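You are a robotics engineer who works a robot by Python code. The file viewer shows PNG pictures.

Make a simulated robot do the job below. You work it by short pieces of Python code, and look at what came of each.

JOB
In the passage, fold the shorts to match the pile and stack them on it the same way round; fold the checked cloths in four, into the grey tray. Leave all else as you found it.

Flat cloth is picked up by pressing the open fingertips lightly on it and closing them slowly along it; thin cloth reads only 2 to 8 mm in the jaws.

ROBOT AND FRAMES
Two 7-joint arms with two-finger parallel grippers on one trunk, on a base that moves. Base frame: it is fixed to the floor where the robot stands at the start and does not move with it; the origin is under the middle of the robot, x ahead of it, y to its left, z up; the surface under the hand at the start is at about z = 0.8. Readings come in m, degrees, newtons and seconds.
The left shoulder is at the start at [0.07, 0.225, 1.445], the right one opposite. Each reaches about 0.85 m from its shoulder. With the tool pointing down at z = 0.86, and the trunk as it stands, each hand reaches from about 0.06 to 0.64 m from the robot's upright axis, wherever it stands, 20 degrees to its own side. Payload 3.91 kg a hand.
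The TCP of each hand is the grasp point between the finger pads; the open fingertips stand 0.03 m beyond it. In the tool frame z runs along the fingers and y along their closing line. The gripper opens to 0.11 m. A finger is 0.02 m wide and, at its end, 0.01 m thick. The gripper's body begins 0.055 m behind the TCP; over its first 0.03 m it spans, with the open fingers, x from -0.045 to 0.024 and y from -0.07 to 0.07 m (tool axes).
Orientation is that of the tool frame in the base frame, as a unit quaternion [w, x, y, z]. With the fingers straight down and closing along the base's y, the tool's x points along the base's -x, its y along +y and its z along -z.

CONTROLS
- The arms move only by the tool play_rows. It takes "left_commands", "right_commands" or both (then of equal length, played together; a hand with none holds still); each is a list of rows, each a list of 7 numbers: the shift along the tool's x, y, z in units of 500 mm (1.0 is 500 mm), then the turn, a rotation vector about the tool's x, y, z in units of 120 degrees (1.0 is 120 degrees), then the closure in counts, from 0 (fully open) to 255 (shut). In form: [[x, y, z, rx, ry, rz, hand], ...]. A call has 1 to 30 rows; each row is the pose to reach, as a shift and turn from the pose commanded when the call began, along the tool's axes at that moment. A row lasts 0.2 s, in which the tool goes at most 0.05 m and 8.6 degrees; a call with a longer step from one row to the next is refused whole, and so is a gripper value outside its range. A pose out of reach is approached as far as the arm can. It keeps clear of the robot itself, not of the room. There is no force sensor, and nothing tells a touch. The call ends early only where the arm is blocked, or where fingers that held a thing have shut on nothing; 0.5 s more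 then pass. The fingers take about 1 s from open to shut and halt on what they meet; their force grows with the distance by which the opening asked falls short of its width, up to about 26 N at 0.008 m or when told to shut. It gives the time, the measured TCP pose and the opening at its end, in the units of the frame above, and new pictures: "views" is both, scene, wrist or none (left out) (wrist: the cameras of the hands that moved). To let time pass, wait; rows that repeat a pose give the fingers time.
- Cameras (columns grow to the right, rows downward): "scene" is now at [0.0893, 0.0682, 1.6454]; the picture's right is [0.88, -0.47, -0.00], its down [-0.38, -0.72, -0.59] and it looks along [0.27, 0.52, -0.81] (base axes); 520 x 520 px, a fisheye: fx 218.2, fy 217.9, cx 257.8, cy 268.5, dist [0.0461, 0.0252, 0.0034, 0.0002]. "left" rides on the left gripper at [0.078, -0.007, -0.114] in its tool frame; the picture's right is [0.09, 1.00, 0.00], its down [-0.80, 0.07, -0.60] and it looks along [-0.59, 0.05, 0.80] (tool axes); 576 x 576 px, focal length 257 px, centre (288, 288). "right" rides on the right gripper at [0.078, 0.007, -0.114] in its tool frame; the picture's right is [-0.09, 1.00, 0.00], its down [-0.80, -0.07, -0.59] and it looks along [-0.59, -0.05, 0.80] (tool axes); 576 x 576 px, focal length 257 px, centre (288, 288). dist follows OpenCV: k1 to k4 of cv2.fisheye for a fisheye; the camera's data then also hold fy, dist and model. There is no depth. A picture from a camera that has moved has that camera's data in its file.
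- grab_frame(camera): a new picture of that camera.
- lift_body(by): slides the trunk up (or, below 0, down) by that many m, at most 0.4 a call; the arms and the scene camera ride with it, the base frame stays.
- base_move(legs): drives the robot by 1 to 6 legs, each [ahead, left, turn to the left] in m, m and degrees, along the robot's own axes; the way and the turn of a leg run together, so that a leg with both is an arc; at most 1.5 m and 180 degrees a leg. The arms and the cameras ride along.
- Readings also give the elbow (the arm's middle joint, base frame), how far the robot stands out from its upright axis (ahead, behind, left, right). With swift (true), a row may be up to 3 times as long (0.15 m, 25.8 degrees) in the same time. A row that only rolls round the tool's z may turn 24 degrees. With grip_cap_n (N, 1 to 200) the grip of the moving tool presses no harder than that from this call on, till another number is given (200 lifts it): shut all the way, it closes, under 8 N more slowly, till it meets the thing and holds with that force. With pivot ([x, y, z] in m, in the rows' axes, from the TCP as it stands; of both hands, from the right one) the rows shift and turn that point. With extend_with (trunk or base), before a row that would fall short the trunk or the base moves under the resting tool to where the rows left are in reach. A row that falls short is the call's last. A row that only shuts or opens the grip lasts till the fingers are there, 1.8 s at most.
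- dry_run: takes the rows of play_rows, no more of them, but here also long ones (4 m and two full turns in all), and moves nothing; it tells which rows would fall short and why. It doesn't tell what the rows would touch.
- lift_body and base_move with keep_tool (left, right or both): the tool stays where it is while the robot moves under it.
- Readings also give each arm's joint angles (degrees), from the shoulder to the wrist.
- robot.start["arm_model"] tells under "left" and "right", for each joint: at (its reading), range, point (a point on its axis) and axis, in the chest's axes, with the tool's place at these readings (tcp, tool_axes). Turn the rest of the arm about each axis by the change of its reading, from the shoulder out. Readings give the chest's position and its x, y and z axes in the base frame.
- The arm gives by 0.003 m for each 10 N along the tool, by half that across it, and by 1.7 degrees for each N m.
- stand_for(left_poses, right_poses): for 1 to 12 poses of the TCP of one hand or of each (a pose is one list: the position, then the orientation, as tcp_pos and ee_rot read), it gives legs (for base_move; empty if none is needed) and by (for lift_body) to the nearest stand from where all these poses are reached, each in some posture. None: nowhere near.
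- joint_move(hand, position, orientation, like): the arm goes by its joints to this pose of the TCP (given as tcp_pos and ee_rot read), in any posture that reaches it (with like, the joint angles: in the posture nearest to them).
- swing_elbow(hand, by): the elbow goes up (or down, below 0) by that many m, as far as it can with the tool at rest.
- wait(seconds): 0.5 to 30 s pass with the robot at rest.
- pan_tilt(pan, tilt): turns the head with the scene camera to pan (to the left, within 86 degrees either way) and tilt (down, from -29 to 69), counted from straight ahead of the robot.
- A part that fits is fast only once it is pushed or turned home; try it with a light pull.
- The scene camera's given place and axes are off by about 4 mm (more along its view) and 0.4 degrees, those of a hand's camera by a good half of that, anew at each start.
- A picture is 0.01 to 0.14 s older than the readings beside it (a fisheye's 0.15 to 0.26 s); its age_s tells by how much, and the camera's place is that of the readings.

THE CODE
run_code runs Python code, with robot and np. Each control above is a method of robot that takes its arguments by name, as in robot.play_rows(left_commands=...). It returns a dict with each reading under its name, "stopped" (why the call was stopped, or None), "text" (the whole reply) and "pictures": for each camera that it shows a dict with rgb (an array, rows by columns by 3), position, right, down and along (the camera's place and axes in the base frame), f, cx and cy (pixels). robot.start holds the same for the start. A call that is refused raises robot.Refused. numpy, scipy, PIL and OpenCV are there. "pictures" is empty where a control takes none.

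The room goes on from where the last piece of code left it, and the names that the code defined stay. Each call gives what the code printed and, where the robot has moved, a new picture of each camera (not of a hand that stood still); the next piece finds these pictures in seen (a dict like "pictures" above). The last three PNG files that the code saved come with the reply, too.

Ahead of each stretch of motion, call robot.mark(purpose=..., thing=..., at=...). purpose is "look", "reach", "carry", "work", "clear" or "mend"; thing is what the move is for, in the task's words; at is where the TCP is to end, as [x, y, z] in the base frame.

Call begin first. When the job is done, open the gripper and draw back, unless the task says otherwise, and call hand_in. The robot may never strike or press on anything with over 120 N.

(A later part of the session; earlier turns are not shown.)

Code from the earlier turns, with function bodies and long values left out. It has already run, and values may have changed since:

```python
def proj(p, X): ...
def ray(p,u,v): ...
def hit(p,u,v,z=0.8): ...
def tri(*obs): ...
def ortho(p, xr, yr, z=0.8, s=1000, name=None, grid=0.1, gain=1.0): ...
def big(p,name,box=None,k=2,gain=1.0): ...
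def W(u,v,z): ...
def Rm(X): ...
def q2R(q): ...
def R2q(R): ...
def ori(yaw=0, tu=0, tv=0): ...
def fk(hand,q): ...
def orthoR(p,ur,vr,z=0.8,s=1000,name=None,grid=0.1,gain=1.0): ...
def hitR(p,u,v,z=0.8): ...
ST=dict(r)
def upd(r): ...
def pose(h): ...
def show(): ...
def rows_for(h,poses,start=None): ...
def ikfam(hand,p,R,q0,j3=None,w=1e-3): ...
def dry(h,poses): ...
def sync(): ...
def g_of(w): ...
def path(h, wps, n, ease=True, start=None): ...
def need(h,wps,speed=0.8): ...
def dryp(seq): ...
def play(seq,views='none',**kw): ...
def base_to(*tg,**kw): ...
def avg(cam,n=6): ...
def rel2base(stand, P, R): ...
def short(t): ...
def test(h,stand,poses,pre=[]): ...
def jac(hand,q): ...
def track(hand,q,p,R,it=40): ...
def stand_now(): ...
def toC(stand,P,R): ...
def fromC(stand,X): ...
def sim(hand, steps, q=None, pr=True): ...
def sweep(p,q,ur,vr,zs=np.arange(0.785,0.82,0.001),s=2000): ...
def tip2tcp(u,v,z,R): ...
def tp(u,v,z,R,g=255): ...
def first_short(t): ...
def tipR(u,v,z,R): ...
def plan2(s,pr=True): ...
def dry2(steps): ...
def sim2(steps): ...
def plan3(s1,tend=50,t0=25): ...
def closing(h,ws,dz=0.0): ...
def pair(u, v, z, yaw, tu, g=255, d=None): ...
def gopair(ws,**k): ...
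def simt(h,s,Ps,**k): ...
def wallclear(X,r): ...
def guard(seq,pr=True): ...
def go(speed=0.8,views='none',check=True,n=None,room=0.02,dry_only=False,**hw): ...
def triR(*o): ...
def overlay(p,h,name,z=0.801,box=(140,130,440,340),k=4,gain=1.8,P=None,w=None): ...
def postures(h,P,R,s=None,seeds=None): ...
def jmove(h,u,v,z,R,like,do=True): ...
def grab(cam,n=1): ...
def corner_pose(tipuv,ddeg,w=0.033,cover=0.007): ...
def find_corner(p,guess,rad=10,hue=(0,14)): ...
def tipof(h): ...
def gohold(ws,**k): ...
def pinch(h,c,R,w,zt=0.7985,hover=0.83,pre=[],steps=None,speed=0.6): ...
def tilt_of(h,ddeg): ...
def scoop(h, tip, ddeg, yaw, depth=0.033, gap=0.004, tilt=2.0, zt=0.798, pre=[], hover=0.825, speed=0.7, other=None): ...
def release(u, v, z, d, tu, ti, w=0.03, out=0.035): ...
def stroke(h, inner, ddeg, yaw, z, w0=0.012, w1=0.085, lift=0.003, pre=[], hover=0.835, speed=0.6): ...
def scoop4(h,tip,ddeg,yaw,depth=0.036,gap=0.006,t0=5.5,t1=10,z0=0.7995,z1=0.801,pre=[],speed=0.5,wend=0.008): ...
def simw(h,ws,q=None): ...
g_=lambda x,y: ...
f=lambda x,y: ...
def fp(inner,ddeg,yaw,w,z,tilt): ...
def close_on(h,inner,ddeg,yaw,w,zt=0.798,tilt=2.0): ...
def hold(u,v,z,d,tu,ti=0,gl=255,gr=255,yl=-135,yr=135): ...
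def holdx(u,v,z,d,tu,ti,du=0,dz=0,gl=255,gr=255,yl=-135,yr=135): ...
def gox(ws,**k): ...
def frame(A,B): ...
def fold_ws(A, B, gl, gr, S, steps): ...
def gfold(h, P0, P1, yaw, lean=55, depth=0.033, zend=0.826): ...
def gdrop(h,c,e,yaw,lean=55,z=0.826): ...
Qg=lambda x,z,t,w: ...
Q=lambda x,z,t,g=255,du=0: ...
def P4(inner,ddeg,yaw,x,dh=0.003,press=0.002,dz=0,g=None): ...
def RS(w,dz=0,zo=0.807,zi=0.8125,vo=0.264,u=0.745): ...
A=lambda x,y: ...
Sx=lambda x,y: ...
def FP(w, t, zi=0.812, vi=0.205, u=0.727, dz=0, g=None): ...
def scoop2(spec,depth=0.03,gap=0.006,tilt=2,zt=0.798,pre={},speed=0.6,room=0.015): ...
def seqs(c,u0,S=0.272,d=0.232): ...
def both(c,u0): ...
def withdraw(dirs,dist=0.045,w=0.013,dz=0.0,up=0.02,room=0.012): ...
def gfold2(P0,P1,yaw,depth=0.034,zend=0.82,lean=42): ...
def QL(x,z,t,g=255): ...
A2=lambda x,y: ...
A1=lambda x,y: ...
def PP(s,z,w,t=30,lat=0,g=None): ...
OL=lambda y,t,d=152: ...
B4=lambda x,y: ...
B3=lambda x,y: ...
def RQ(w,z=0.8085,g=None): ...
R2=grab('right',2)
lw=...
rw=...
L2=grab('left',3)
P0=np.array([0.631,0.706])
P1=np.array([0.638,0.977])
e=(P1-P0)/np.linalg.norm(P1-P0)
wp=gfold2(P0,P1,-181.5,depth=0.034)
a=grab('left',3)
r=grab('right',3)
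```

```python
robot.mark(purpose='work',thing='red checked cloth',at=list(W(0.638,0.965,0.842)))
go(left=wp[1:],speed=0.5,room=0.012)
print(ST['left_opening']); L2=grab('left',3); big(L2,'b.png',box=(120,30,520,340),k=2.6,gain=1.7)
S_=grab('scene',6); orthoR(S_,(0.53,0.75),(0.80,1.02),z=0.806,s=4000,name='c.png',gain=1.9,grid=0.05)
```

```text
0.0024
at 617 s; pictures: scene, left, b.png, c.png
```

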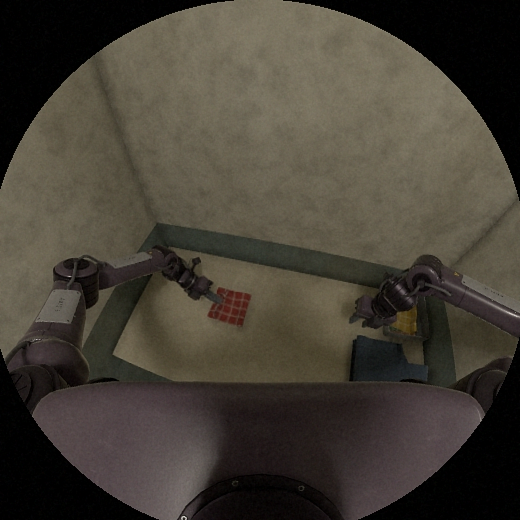

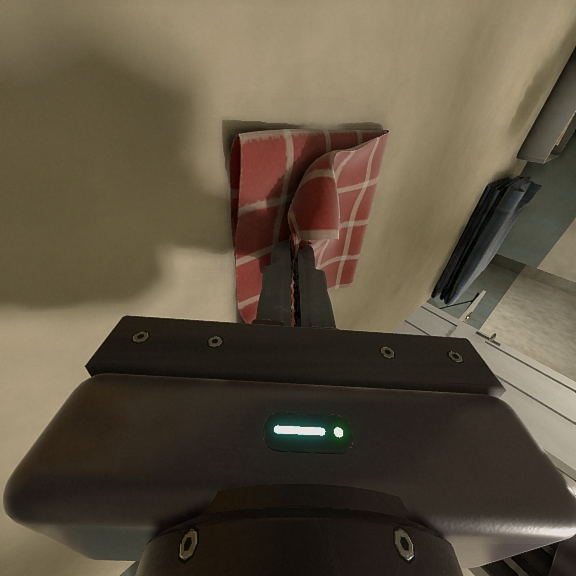

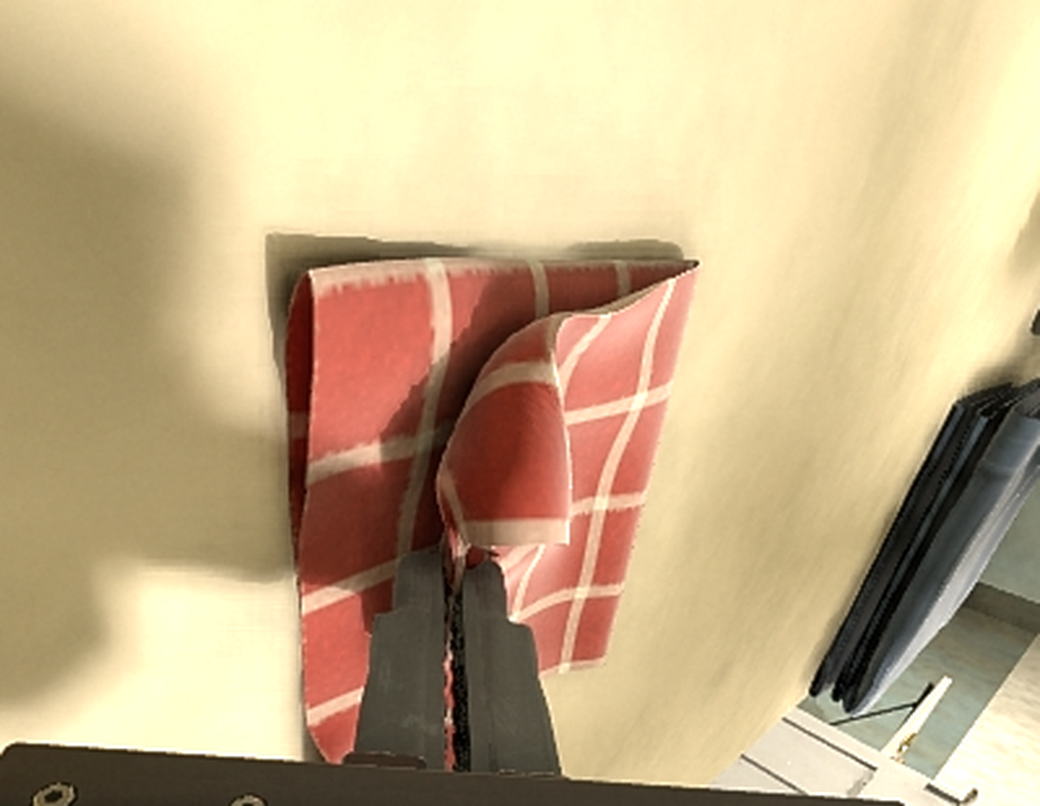

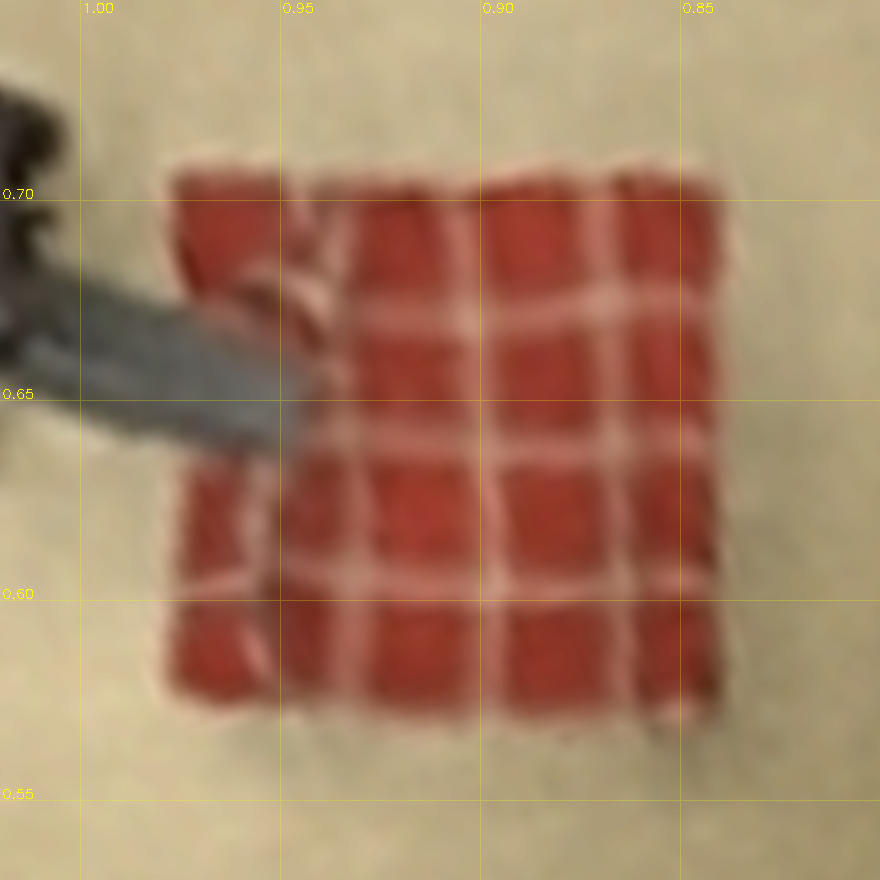

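```python
robot.mark(purpose='clear',thing='red checked cloth',at=list(W(0.64,1.03,0.86)))
t=46; cs,sn=np.cos(np.radians(t)),np.sin(np.radians(t)); xe=-0.017
rows=[QL(-0.026,0.819,44),QL(xe,0.818,t)]+[QL(xe-cs*(w-0.004)/2,0.818+sn*(w-0.004)/2,t,g_of(w)) for w in (0.013,0.022,0.03,0.03)]
play({'left':rows})
L2=grab('left',2); big(L2,'b.png',box=(120,30,520,340),k=2.6,gain=1.7)
S_=grab('scene',6); orthoR(S_,(0.53,0.75),(0.80,1.02),z=0.806,s=4000,name='c.png',gain=1.9,grid=0.05)
```

```text
at 618 s; pictures: scene, left, b.png, c.png
```

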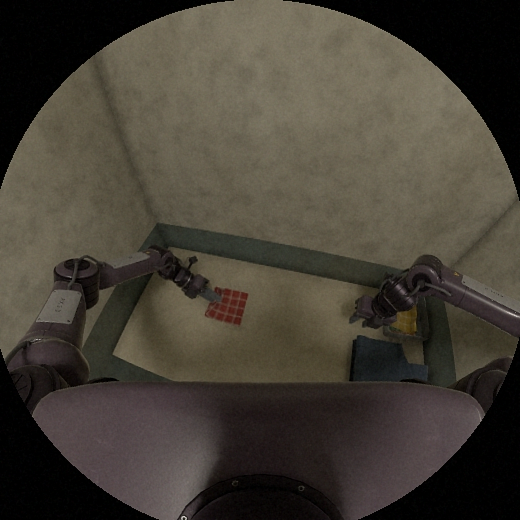

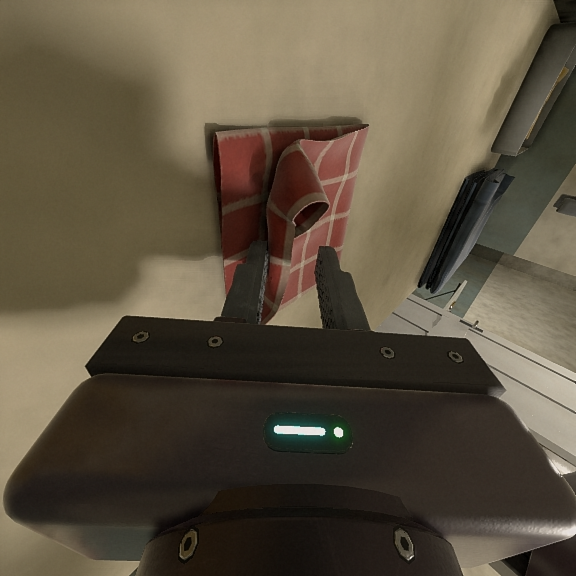

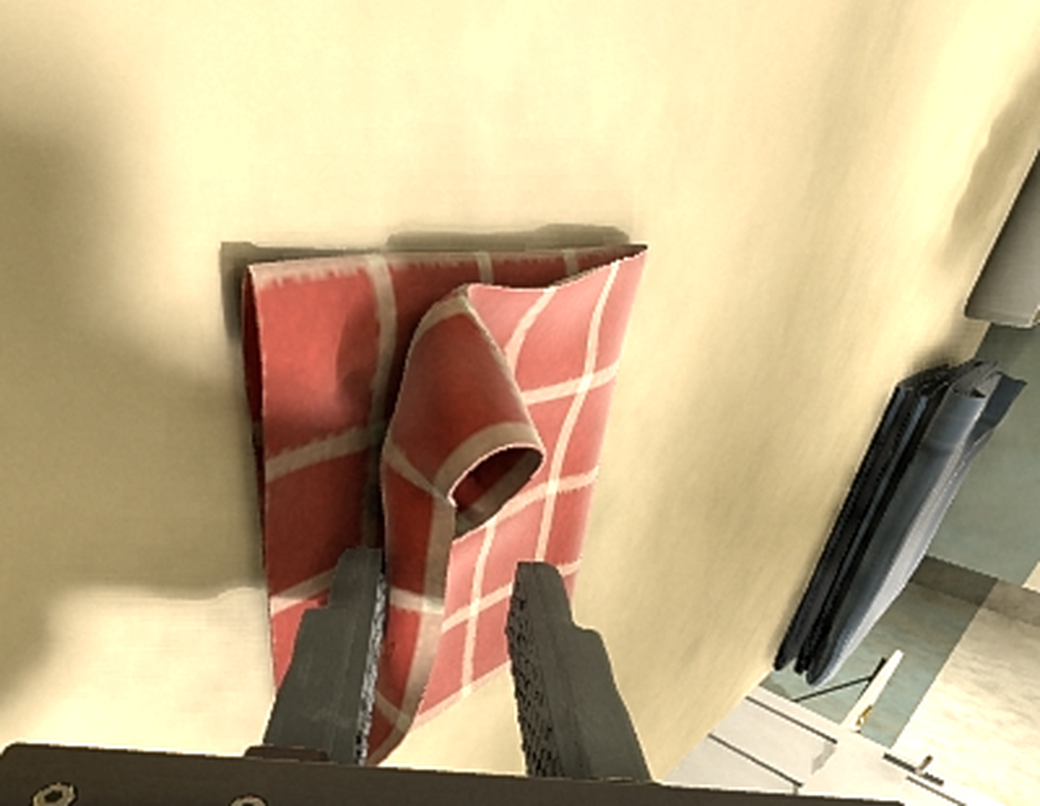

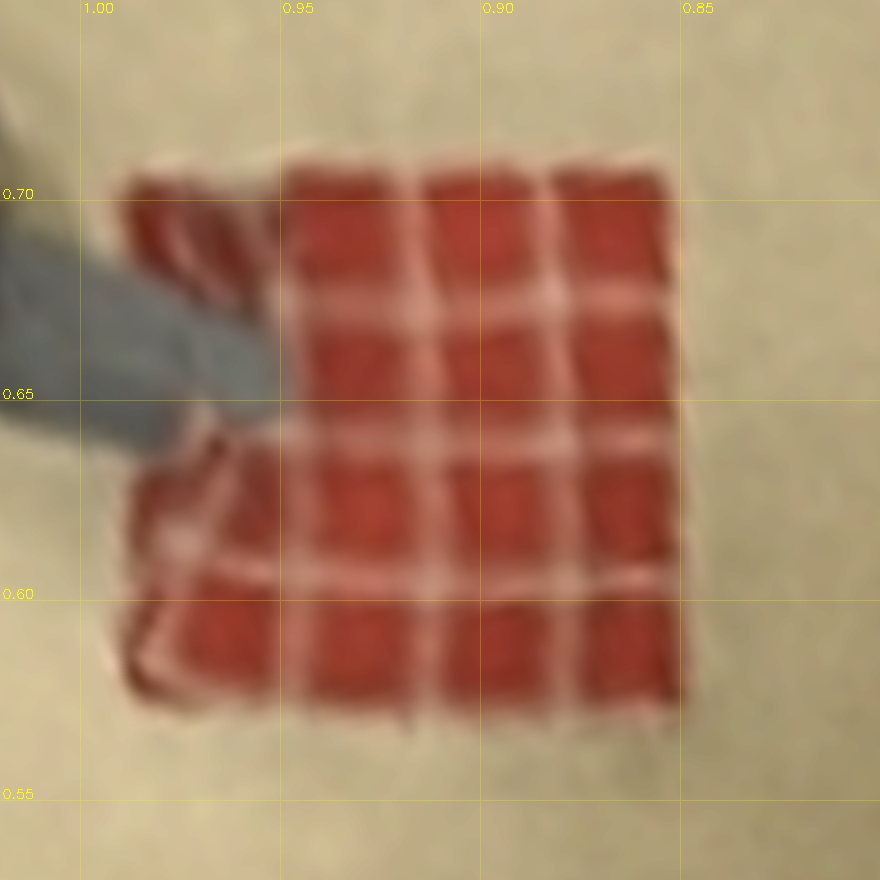

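```python
def QU(x,z,t,du=0,g=g_of(0.03)):
    c=P1+e*x; return tp(c[0]+du,c[1],z,ori(-182,-t*e[0],-t*e[1]),g)
rows=[QU(-0.018,0.826,45,0.003),QU(-0.008,0.825,42,0.008),QU(0.003,0.823,36,0.013),QU(0.014,0.821,29,0.017),QU(0.026,0.819,22,0.02),QU(0.04,0.82,17,0.02),QU(0.048,0.835,15,0.02)]
print(short(dryp({'left':rows})),guard({'left':rows})); play({'left':rows})
L2=grab('left',3); big(L2,'b.png',box=(176,30,576,340),k=2.6,gain=1.7)
S_=grab('scene',6); orthoR(S_,(0.53,0.75),(0.82,1.04),z=0.806,s=4000,name='c.png',gain=1.9,grid=0.05)
```

```text
left least wall room 0.105 hand row 6 end q [  77   33 -118   63  -49   19  -70]
every row is in reach 0.10478479351564696
at 620 s; pictures: scene, left, b.png, c.png
```

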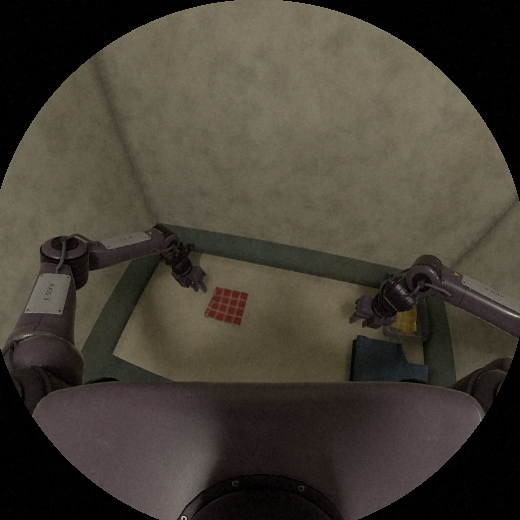

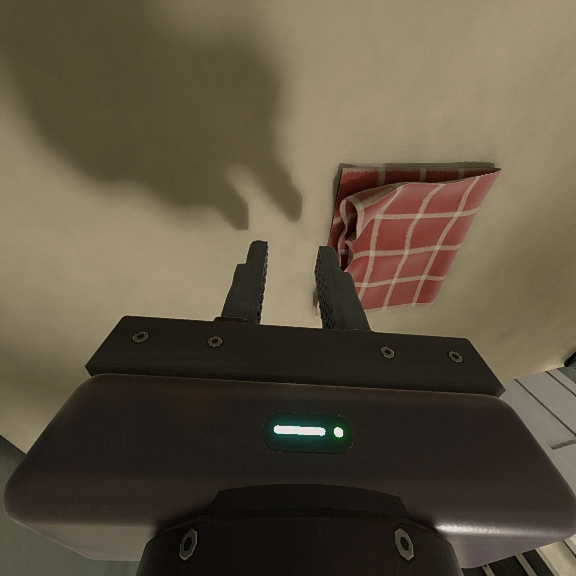

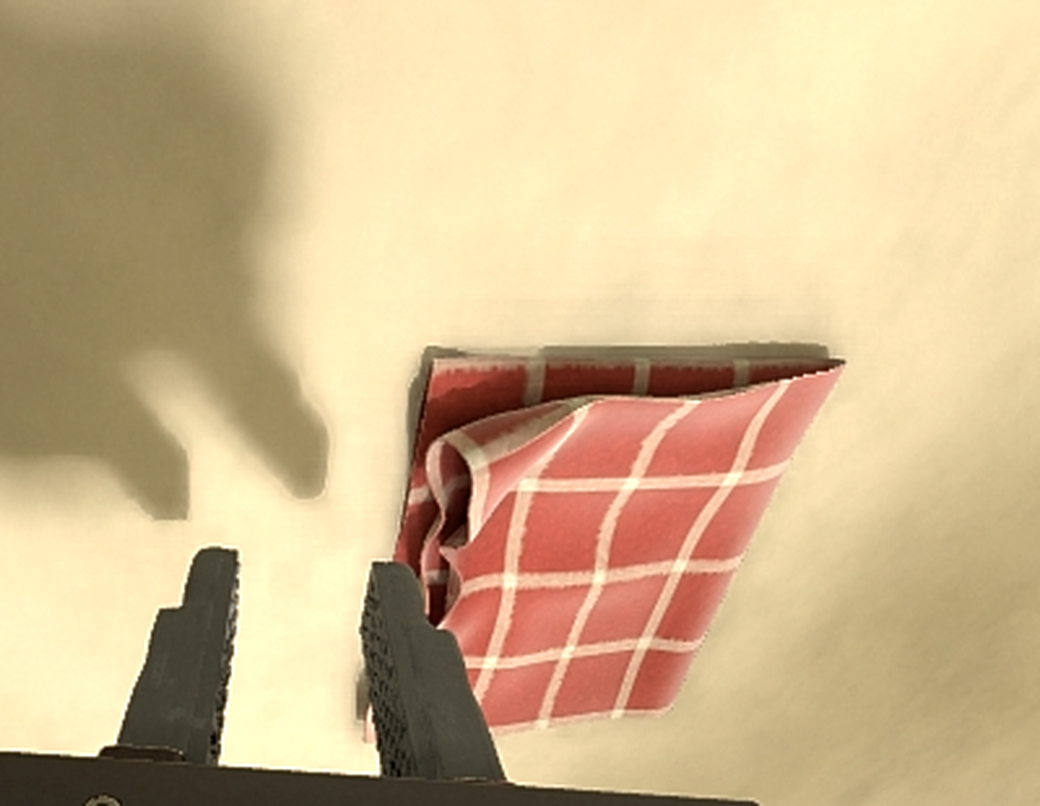

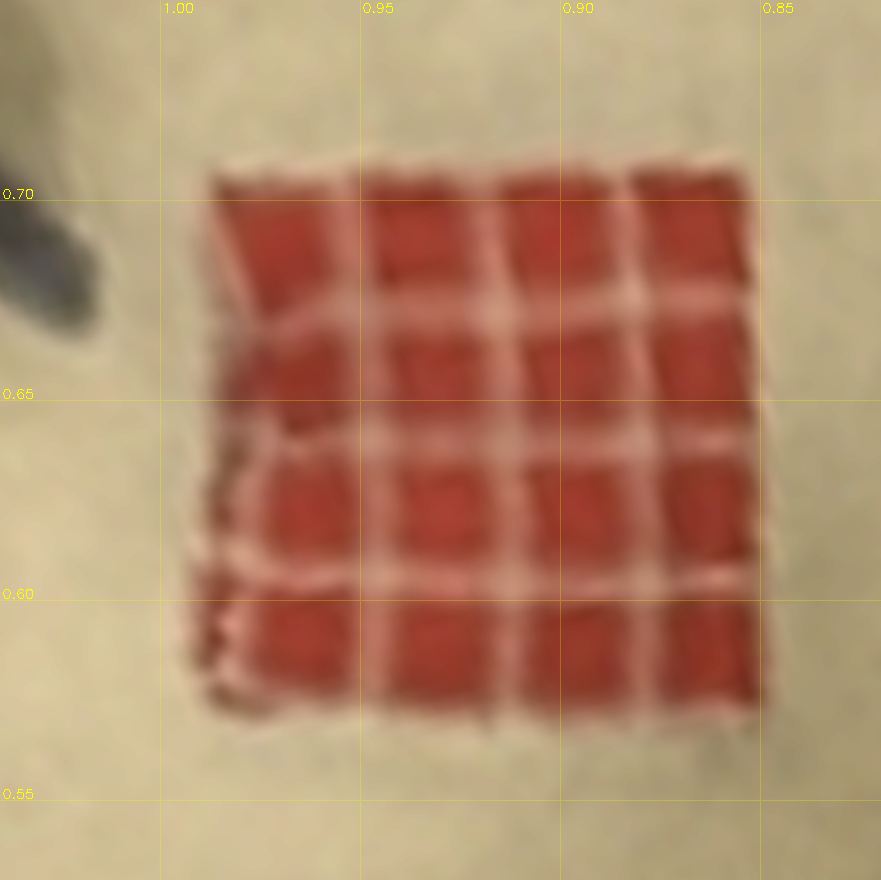

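```python
px=proj(S_,W(0.703,0.985,0.806)); print(px)
print(triR((L2,349,196),(S_,px[0],px[1])))
for z in (0.81,0.82,0.83,0.84): print(z,hitR(L2,349,196,z).round(3),hitR(S_,px[0],px[1],z).round(3), hitR(L2,361,207,z).round(3))
r=grab('right',4); big(r,'a.png',box=(0,100,140,280),k=6,gain=2.2)
```

```text
[215.90730897 286.83140015]
(array([0.693 , 0.9823, 0.82  ]), [[4.5, -4.2], [-0.8, 0.5]])
0.81 [0.687 0.98  0.81 ] [0.701 0.984 0.81 ] [0.679 0.968 0.81 ]
0.82 [0.69  0.985 0.82 ] [0.696 0.98  0.82 ] [0.683 0.975 0.82 ]
0.83 [0.694 0.99  0.83 ] [0.691 0.976 0.83 ] [0.687 0.981 0.83 ]
0.84 [0.697 0.996 0.84 ] [0.686 0.973 0.84 ] [0.69  0.987 0.84 ]
at 620 s; pictures: a.png
```

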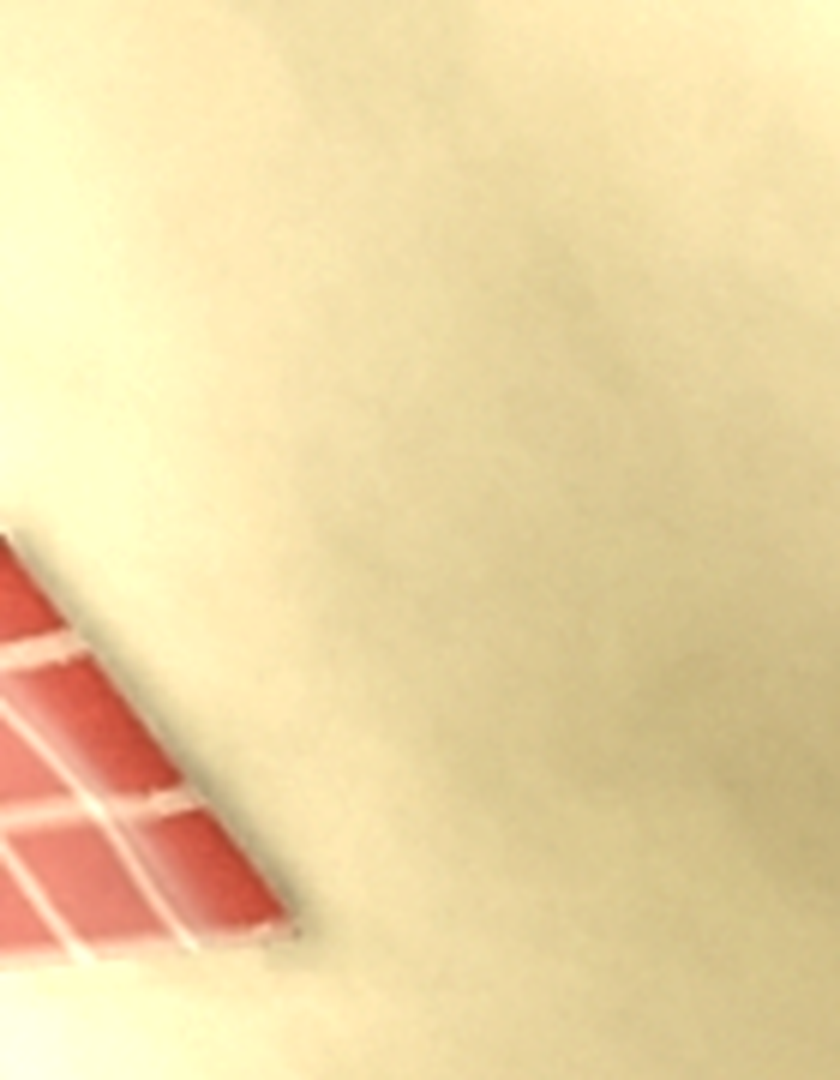

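```python
robot.mark(purpose='reach',thing='red checked cloth',at=list(W(0.639,0.858,0.895)))
lw=[tp(0.645,1.06,0.89,ori(-176,0,-10),g_of(0.045)),tp(0.62,1.11,0.99,ori(-160,0,-2),g_of(0.07))]
rw=[tp(0.625,0.68,0.92,ori(179,1,5),g_of(0.036)),tp(0.639,0.856,0.862,ori(180,0,4),g_of(0.036))]
go(left=lw,right=rw,speed=0.8,room=0.012)
show(); R2=grab('right',3); orthoR(R2,(0.53,0.75),(0.80,1.02),z=0.808,s=4000,name='a.png',gain=1.8,grid=0.05); big(R2,'b.png',box=(20,30,420,340),k=2.6,gain=1.8)
```

```text
left room [0.6192 1.1124 1.0191] z [ 0.   -0.03 -1.  ] x [ 0.94  0.34 -0.01] open 0.0695 elbow [0.35 1.19 1.37] [98.2, 52.5, -114.9, 90.0, -70.6, 6.5, -46.3]
right room [0.6389 0.854  0.8916] z [ 0.    0.07 -1.  ] x [ 1.   -0.01  0.  ] open 0.0353 elbow [0.59 0.57 1.25] [71.2, 1.5, -102.5, 65.9, -66.5, -11.5, -12.4]
base [0.199 0.692] 13.8 chest z 1.3546 out [0.61, 0.26, 0.53, 0.28] stopped None t 623.6
at 624 s; pictures: scene, right, left, a.png, b.png
```

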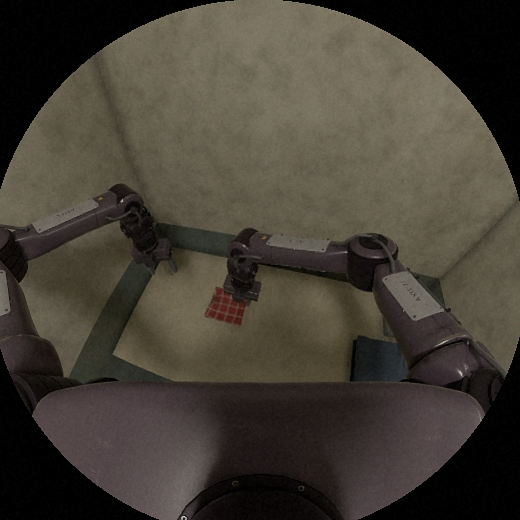

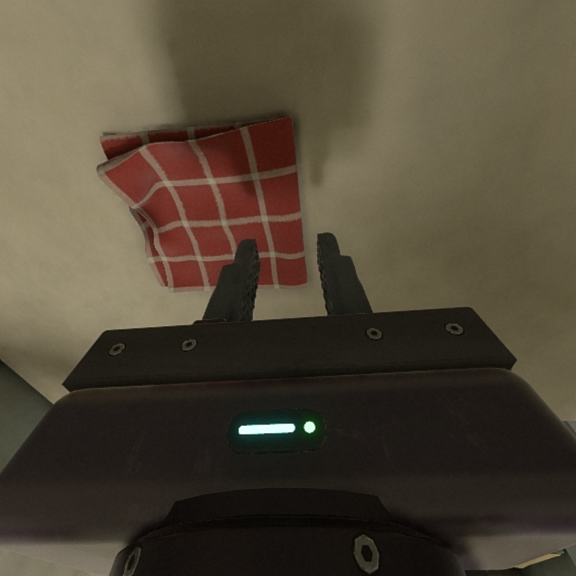

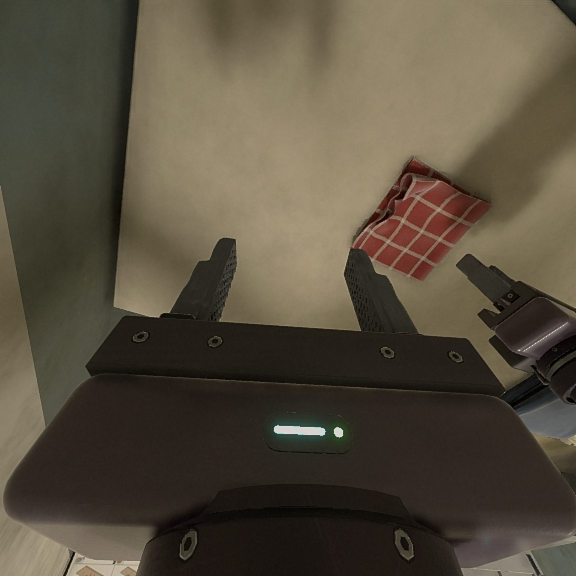

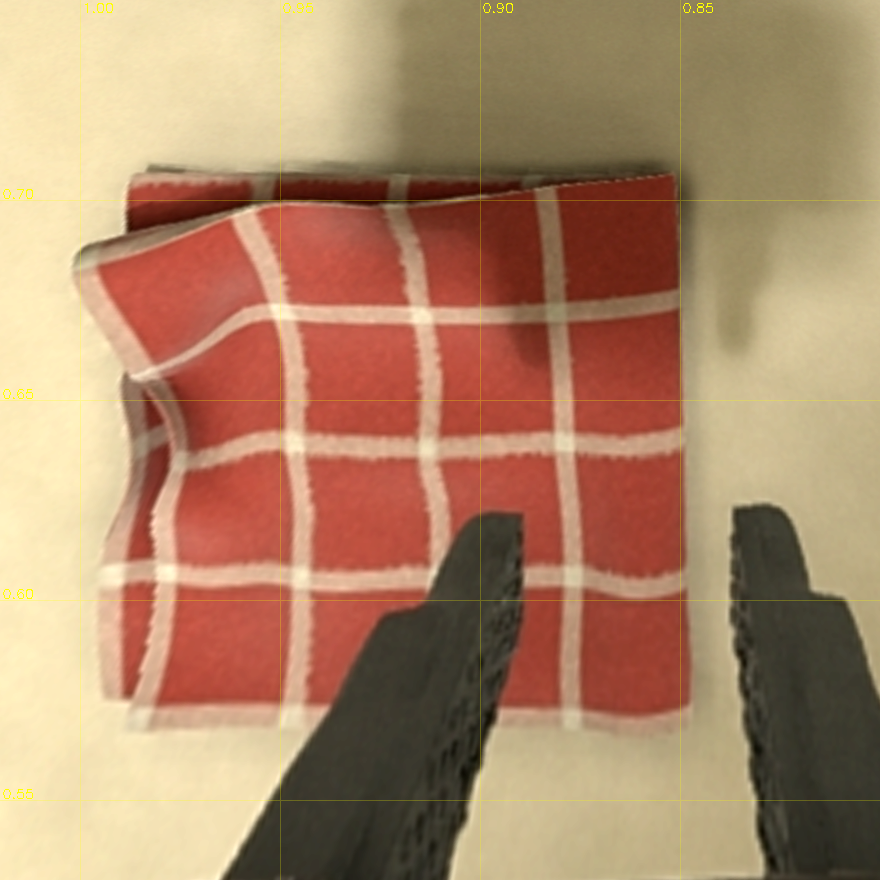

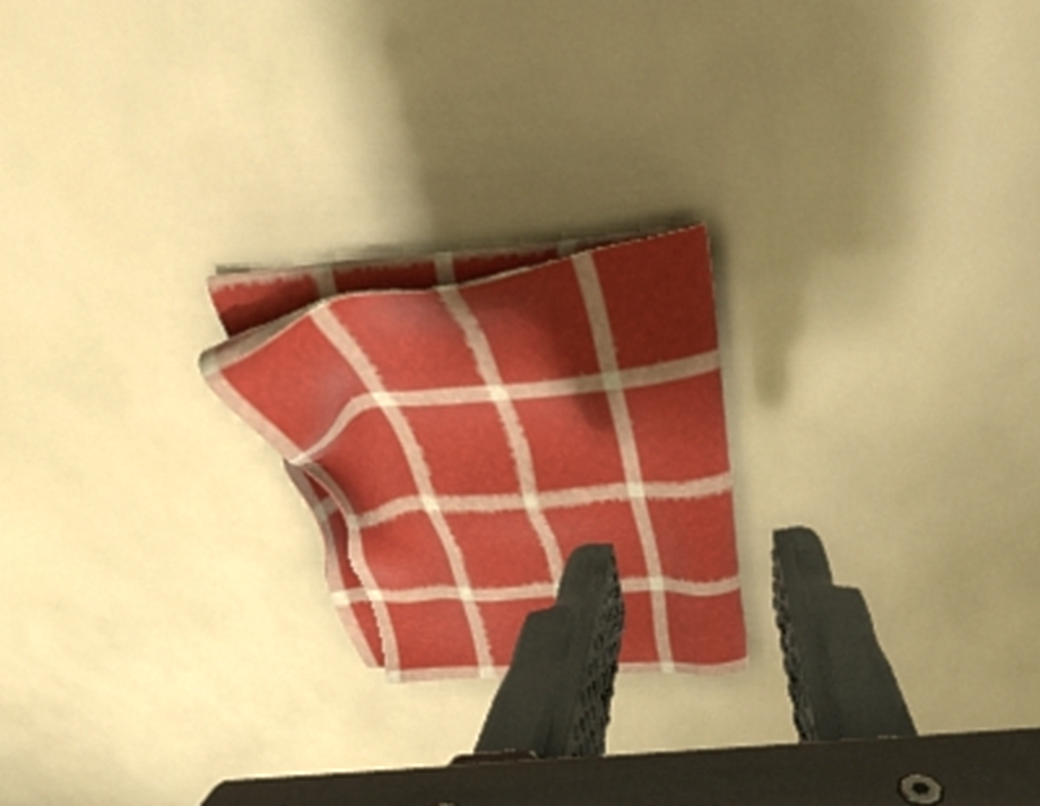

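```python
IN=np.array([0.639,0.878]); DD=90
robot.mark(purpose='reach',thing='red checked cloth',at=list(W(0.639,0.875,0.83)))
go(right=[P4(IN,DD,180,0.037,dz=0.03),P4(IN,DD,180,0.037)],speed=0.45)
print(tipof('right').round(4),tilt_of('right',DD))
play({'right':[P4(IN,DD,180,x) for x in np.linspace(0.037,0.0135,7)[1:]]+[P4(IN,DD,180,0.006,g=255)]*2})
print(tipof('right').round(4),ST['right_opening']); b=grab('right',2); big(b,'a.png',box=(40,60,400,330),k=3,gain=1.8)
```

```text
[0.6388 0.86   0.8017] 3.56
[0.6393 0.8733 0.8014] 0.0019
at 627 s; pictures: scene, right, a.png
```

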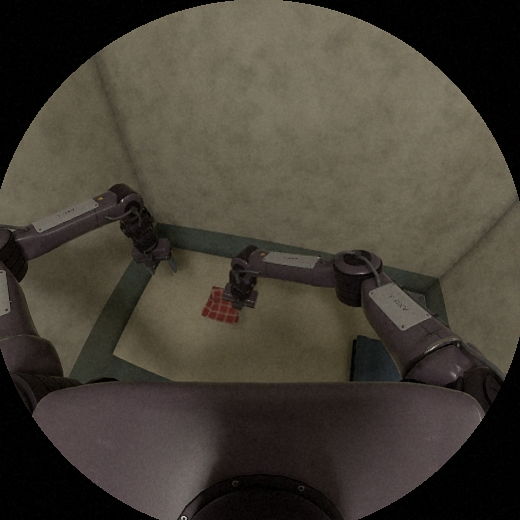

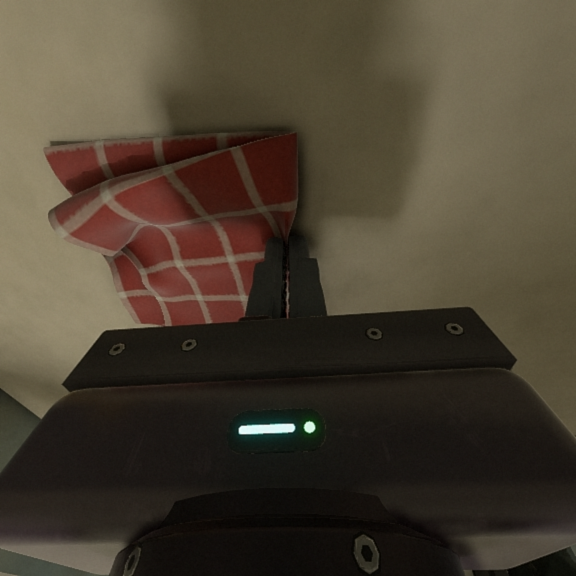

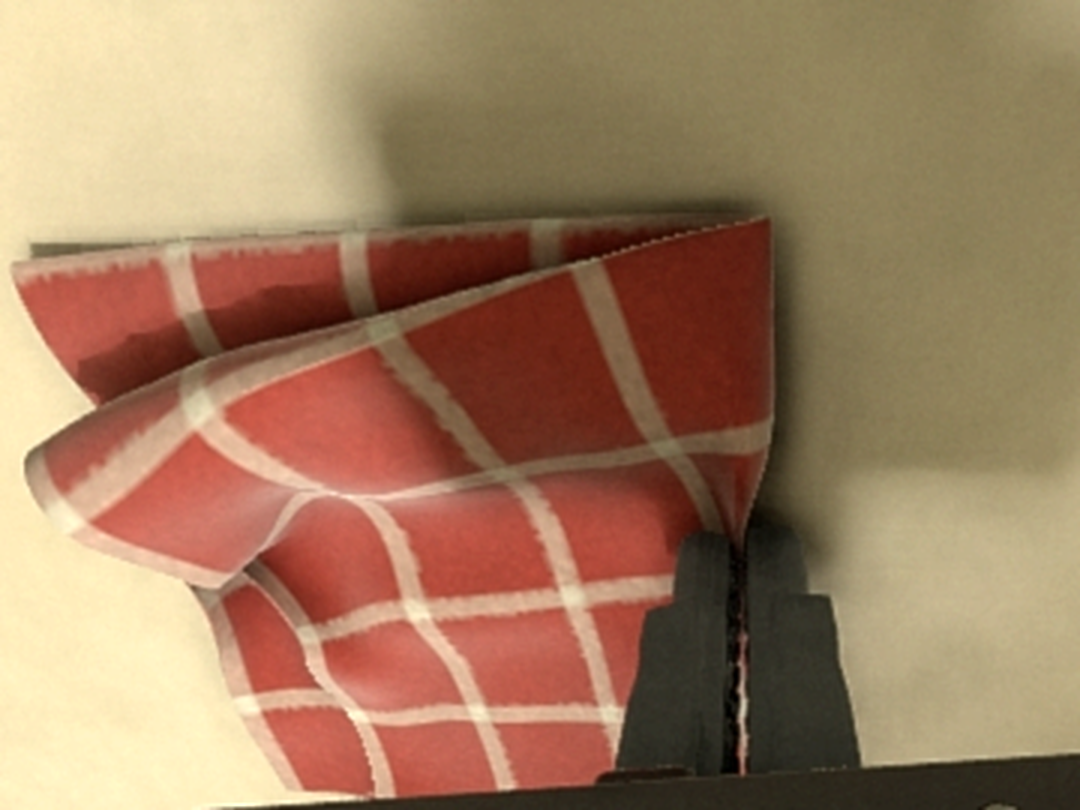

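```python
robot.mark(purpose='carry',thing='red checked cloth',at=list(W(0.735,0.38,0.975)))
go(right=[tp(0.639,0.874,0.825,ori(180,0,7)),tp(0.641,0.876,0.862,ori(180,0,7))],speed=0.35)
print(ST['right_opening']); b=grab('right',3); big(b,'a.png',box=(100,90,400,330),k=3.6,gain=1.9)
l=grab('left',4); big(l,'b.png',box=(330,130,530,310),k=5,gain=1.9)
S_=grab('scene',8); big(S_,'c.png',box=(195,275,260,335),k=15,gain=2.3)
```

```text
0.0018
at 629 s; pictures: scene, right, a.png, b.png, c.png
```

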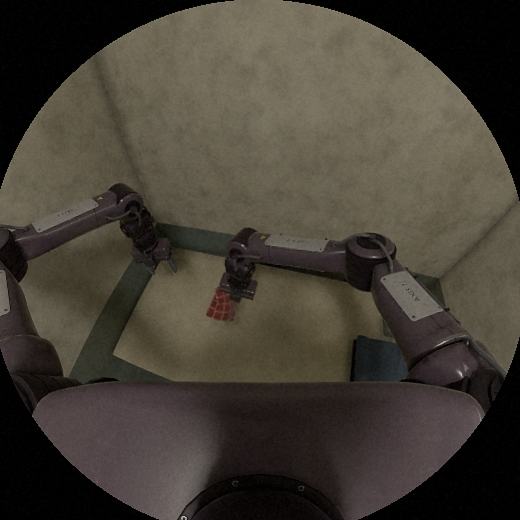

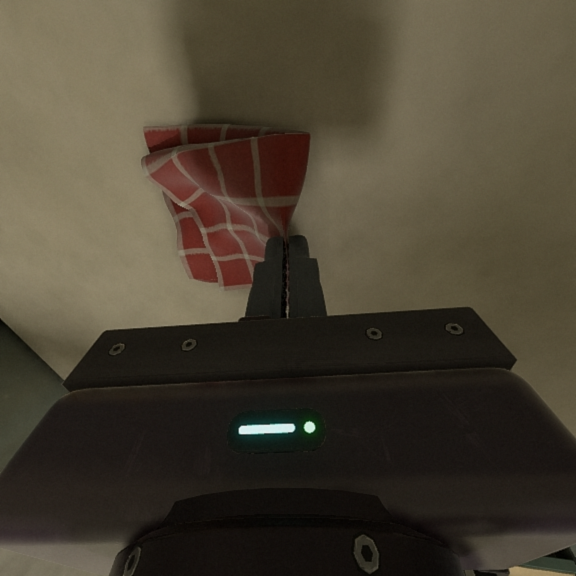

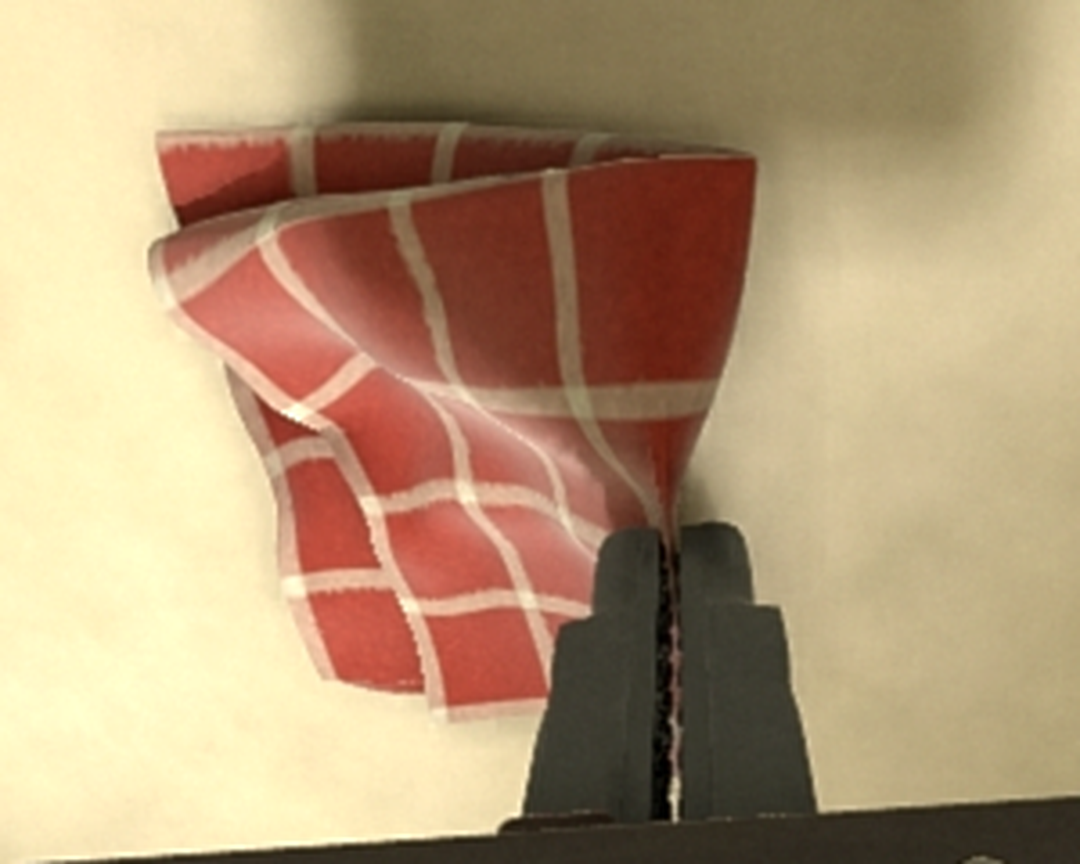

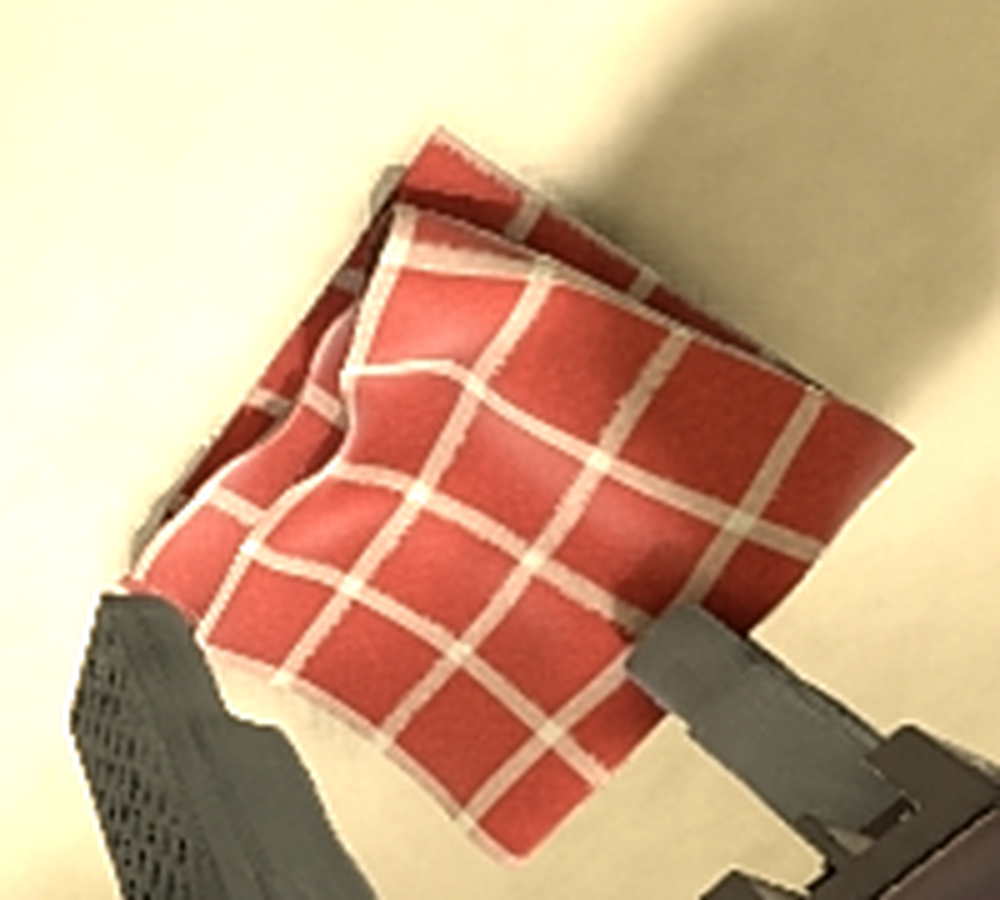

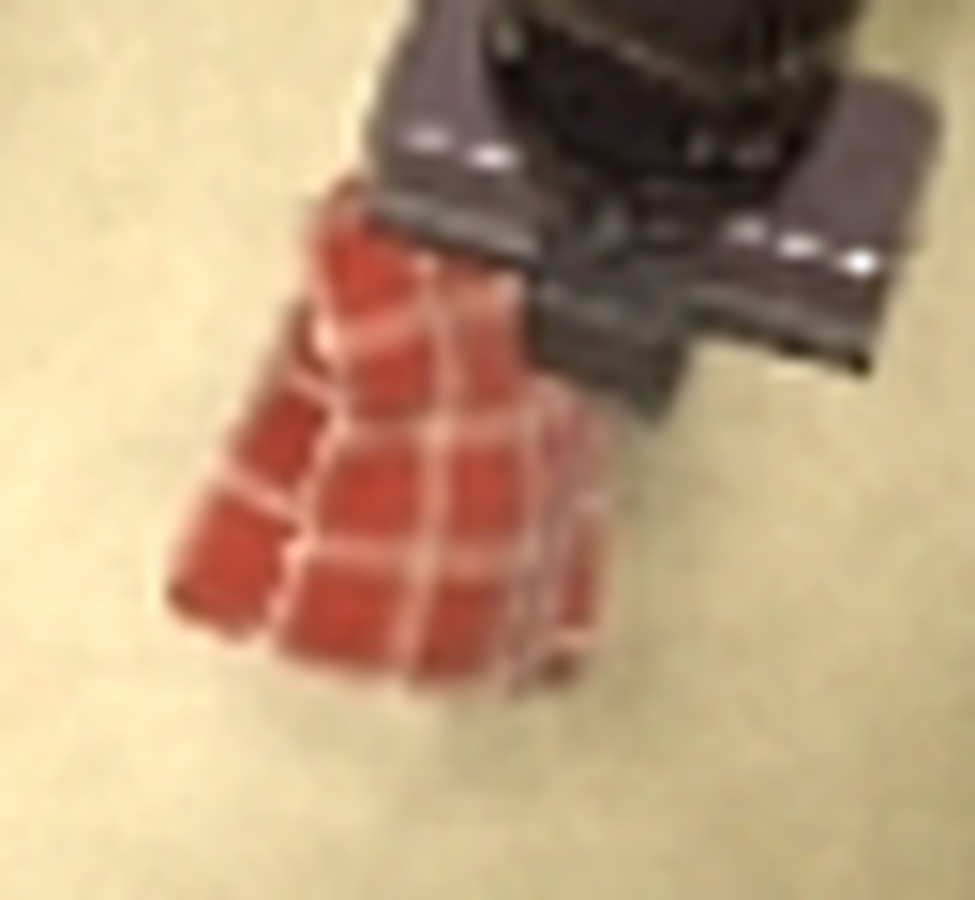

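```python
robot.mark(purpose='mend',thing='red checked cloth',at=list(W(0.639,0.885,0.845)))
go(right=[tp(0.64,0.877,0.83,ori(180,0,10)),tp(0.639,0.877,0.806,ori(180,0,14))],speed=0.35)
play({'right':[tp(0.639,0.876,0.807,ori(180,0,14),g_of(0.014)),tp(0.639,0.874,0.81,ori(180,0,12),g_of(0.026)),tp(0.639,0.873,0.818,ori(180,0,8),g_of(0.038)),tp(0.639,0.876,0.835,ori(180,0,4),g_of(0.048))]})
R2=grab('right',3); orthoR(R2,(0.53,0.75),(0.82,1.04),z=0.808,s=4000,name='a.png',gain=1.8,grid=0.05)
l=grab('left',4); big(l,'b.png',box=(320,130,520,310),k=5,gain=1.9)
S_=grab('scene',8); orthoR(S_,(0.53,0.75),(0.82,1.04),z=0.808,s=4000,name='c.png',gain=2.2,grid=0.05)
```

```text
at 631 s; pictures: scene, right, a.png, b.png, c.png
```

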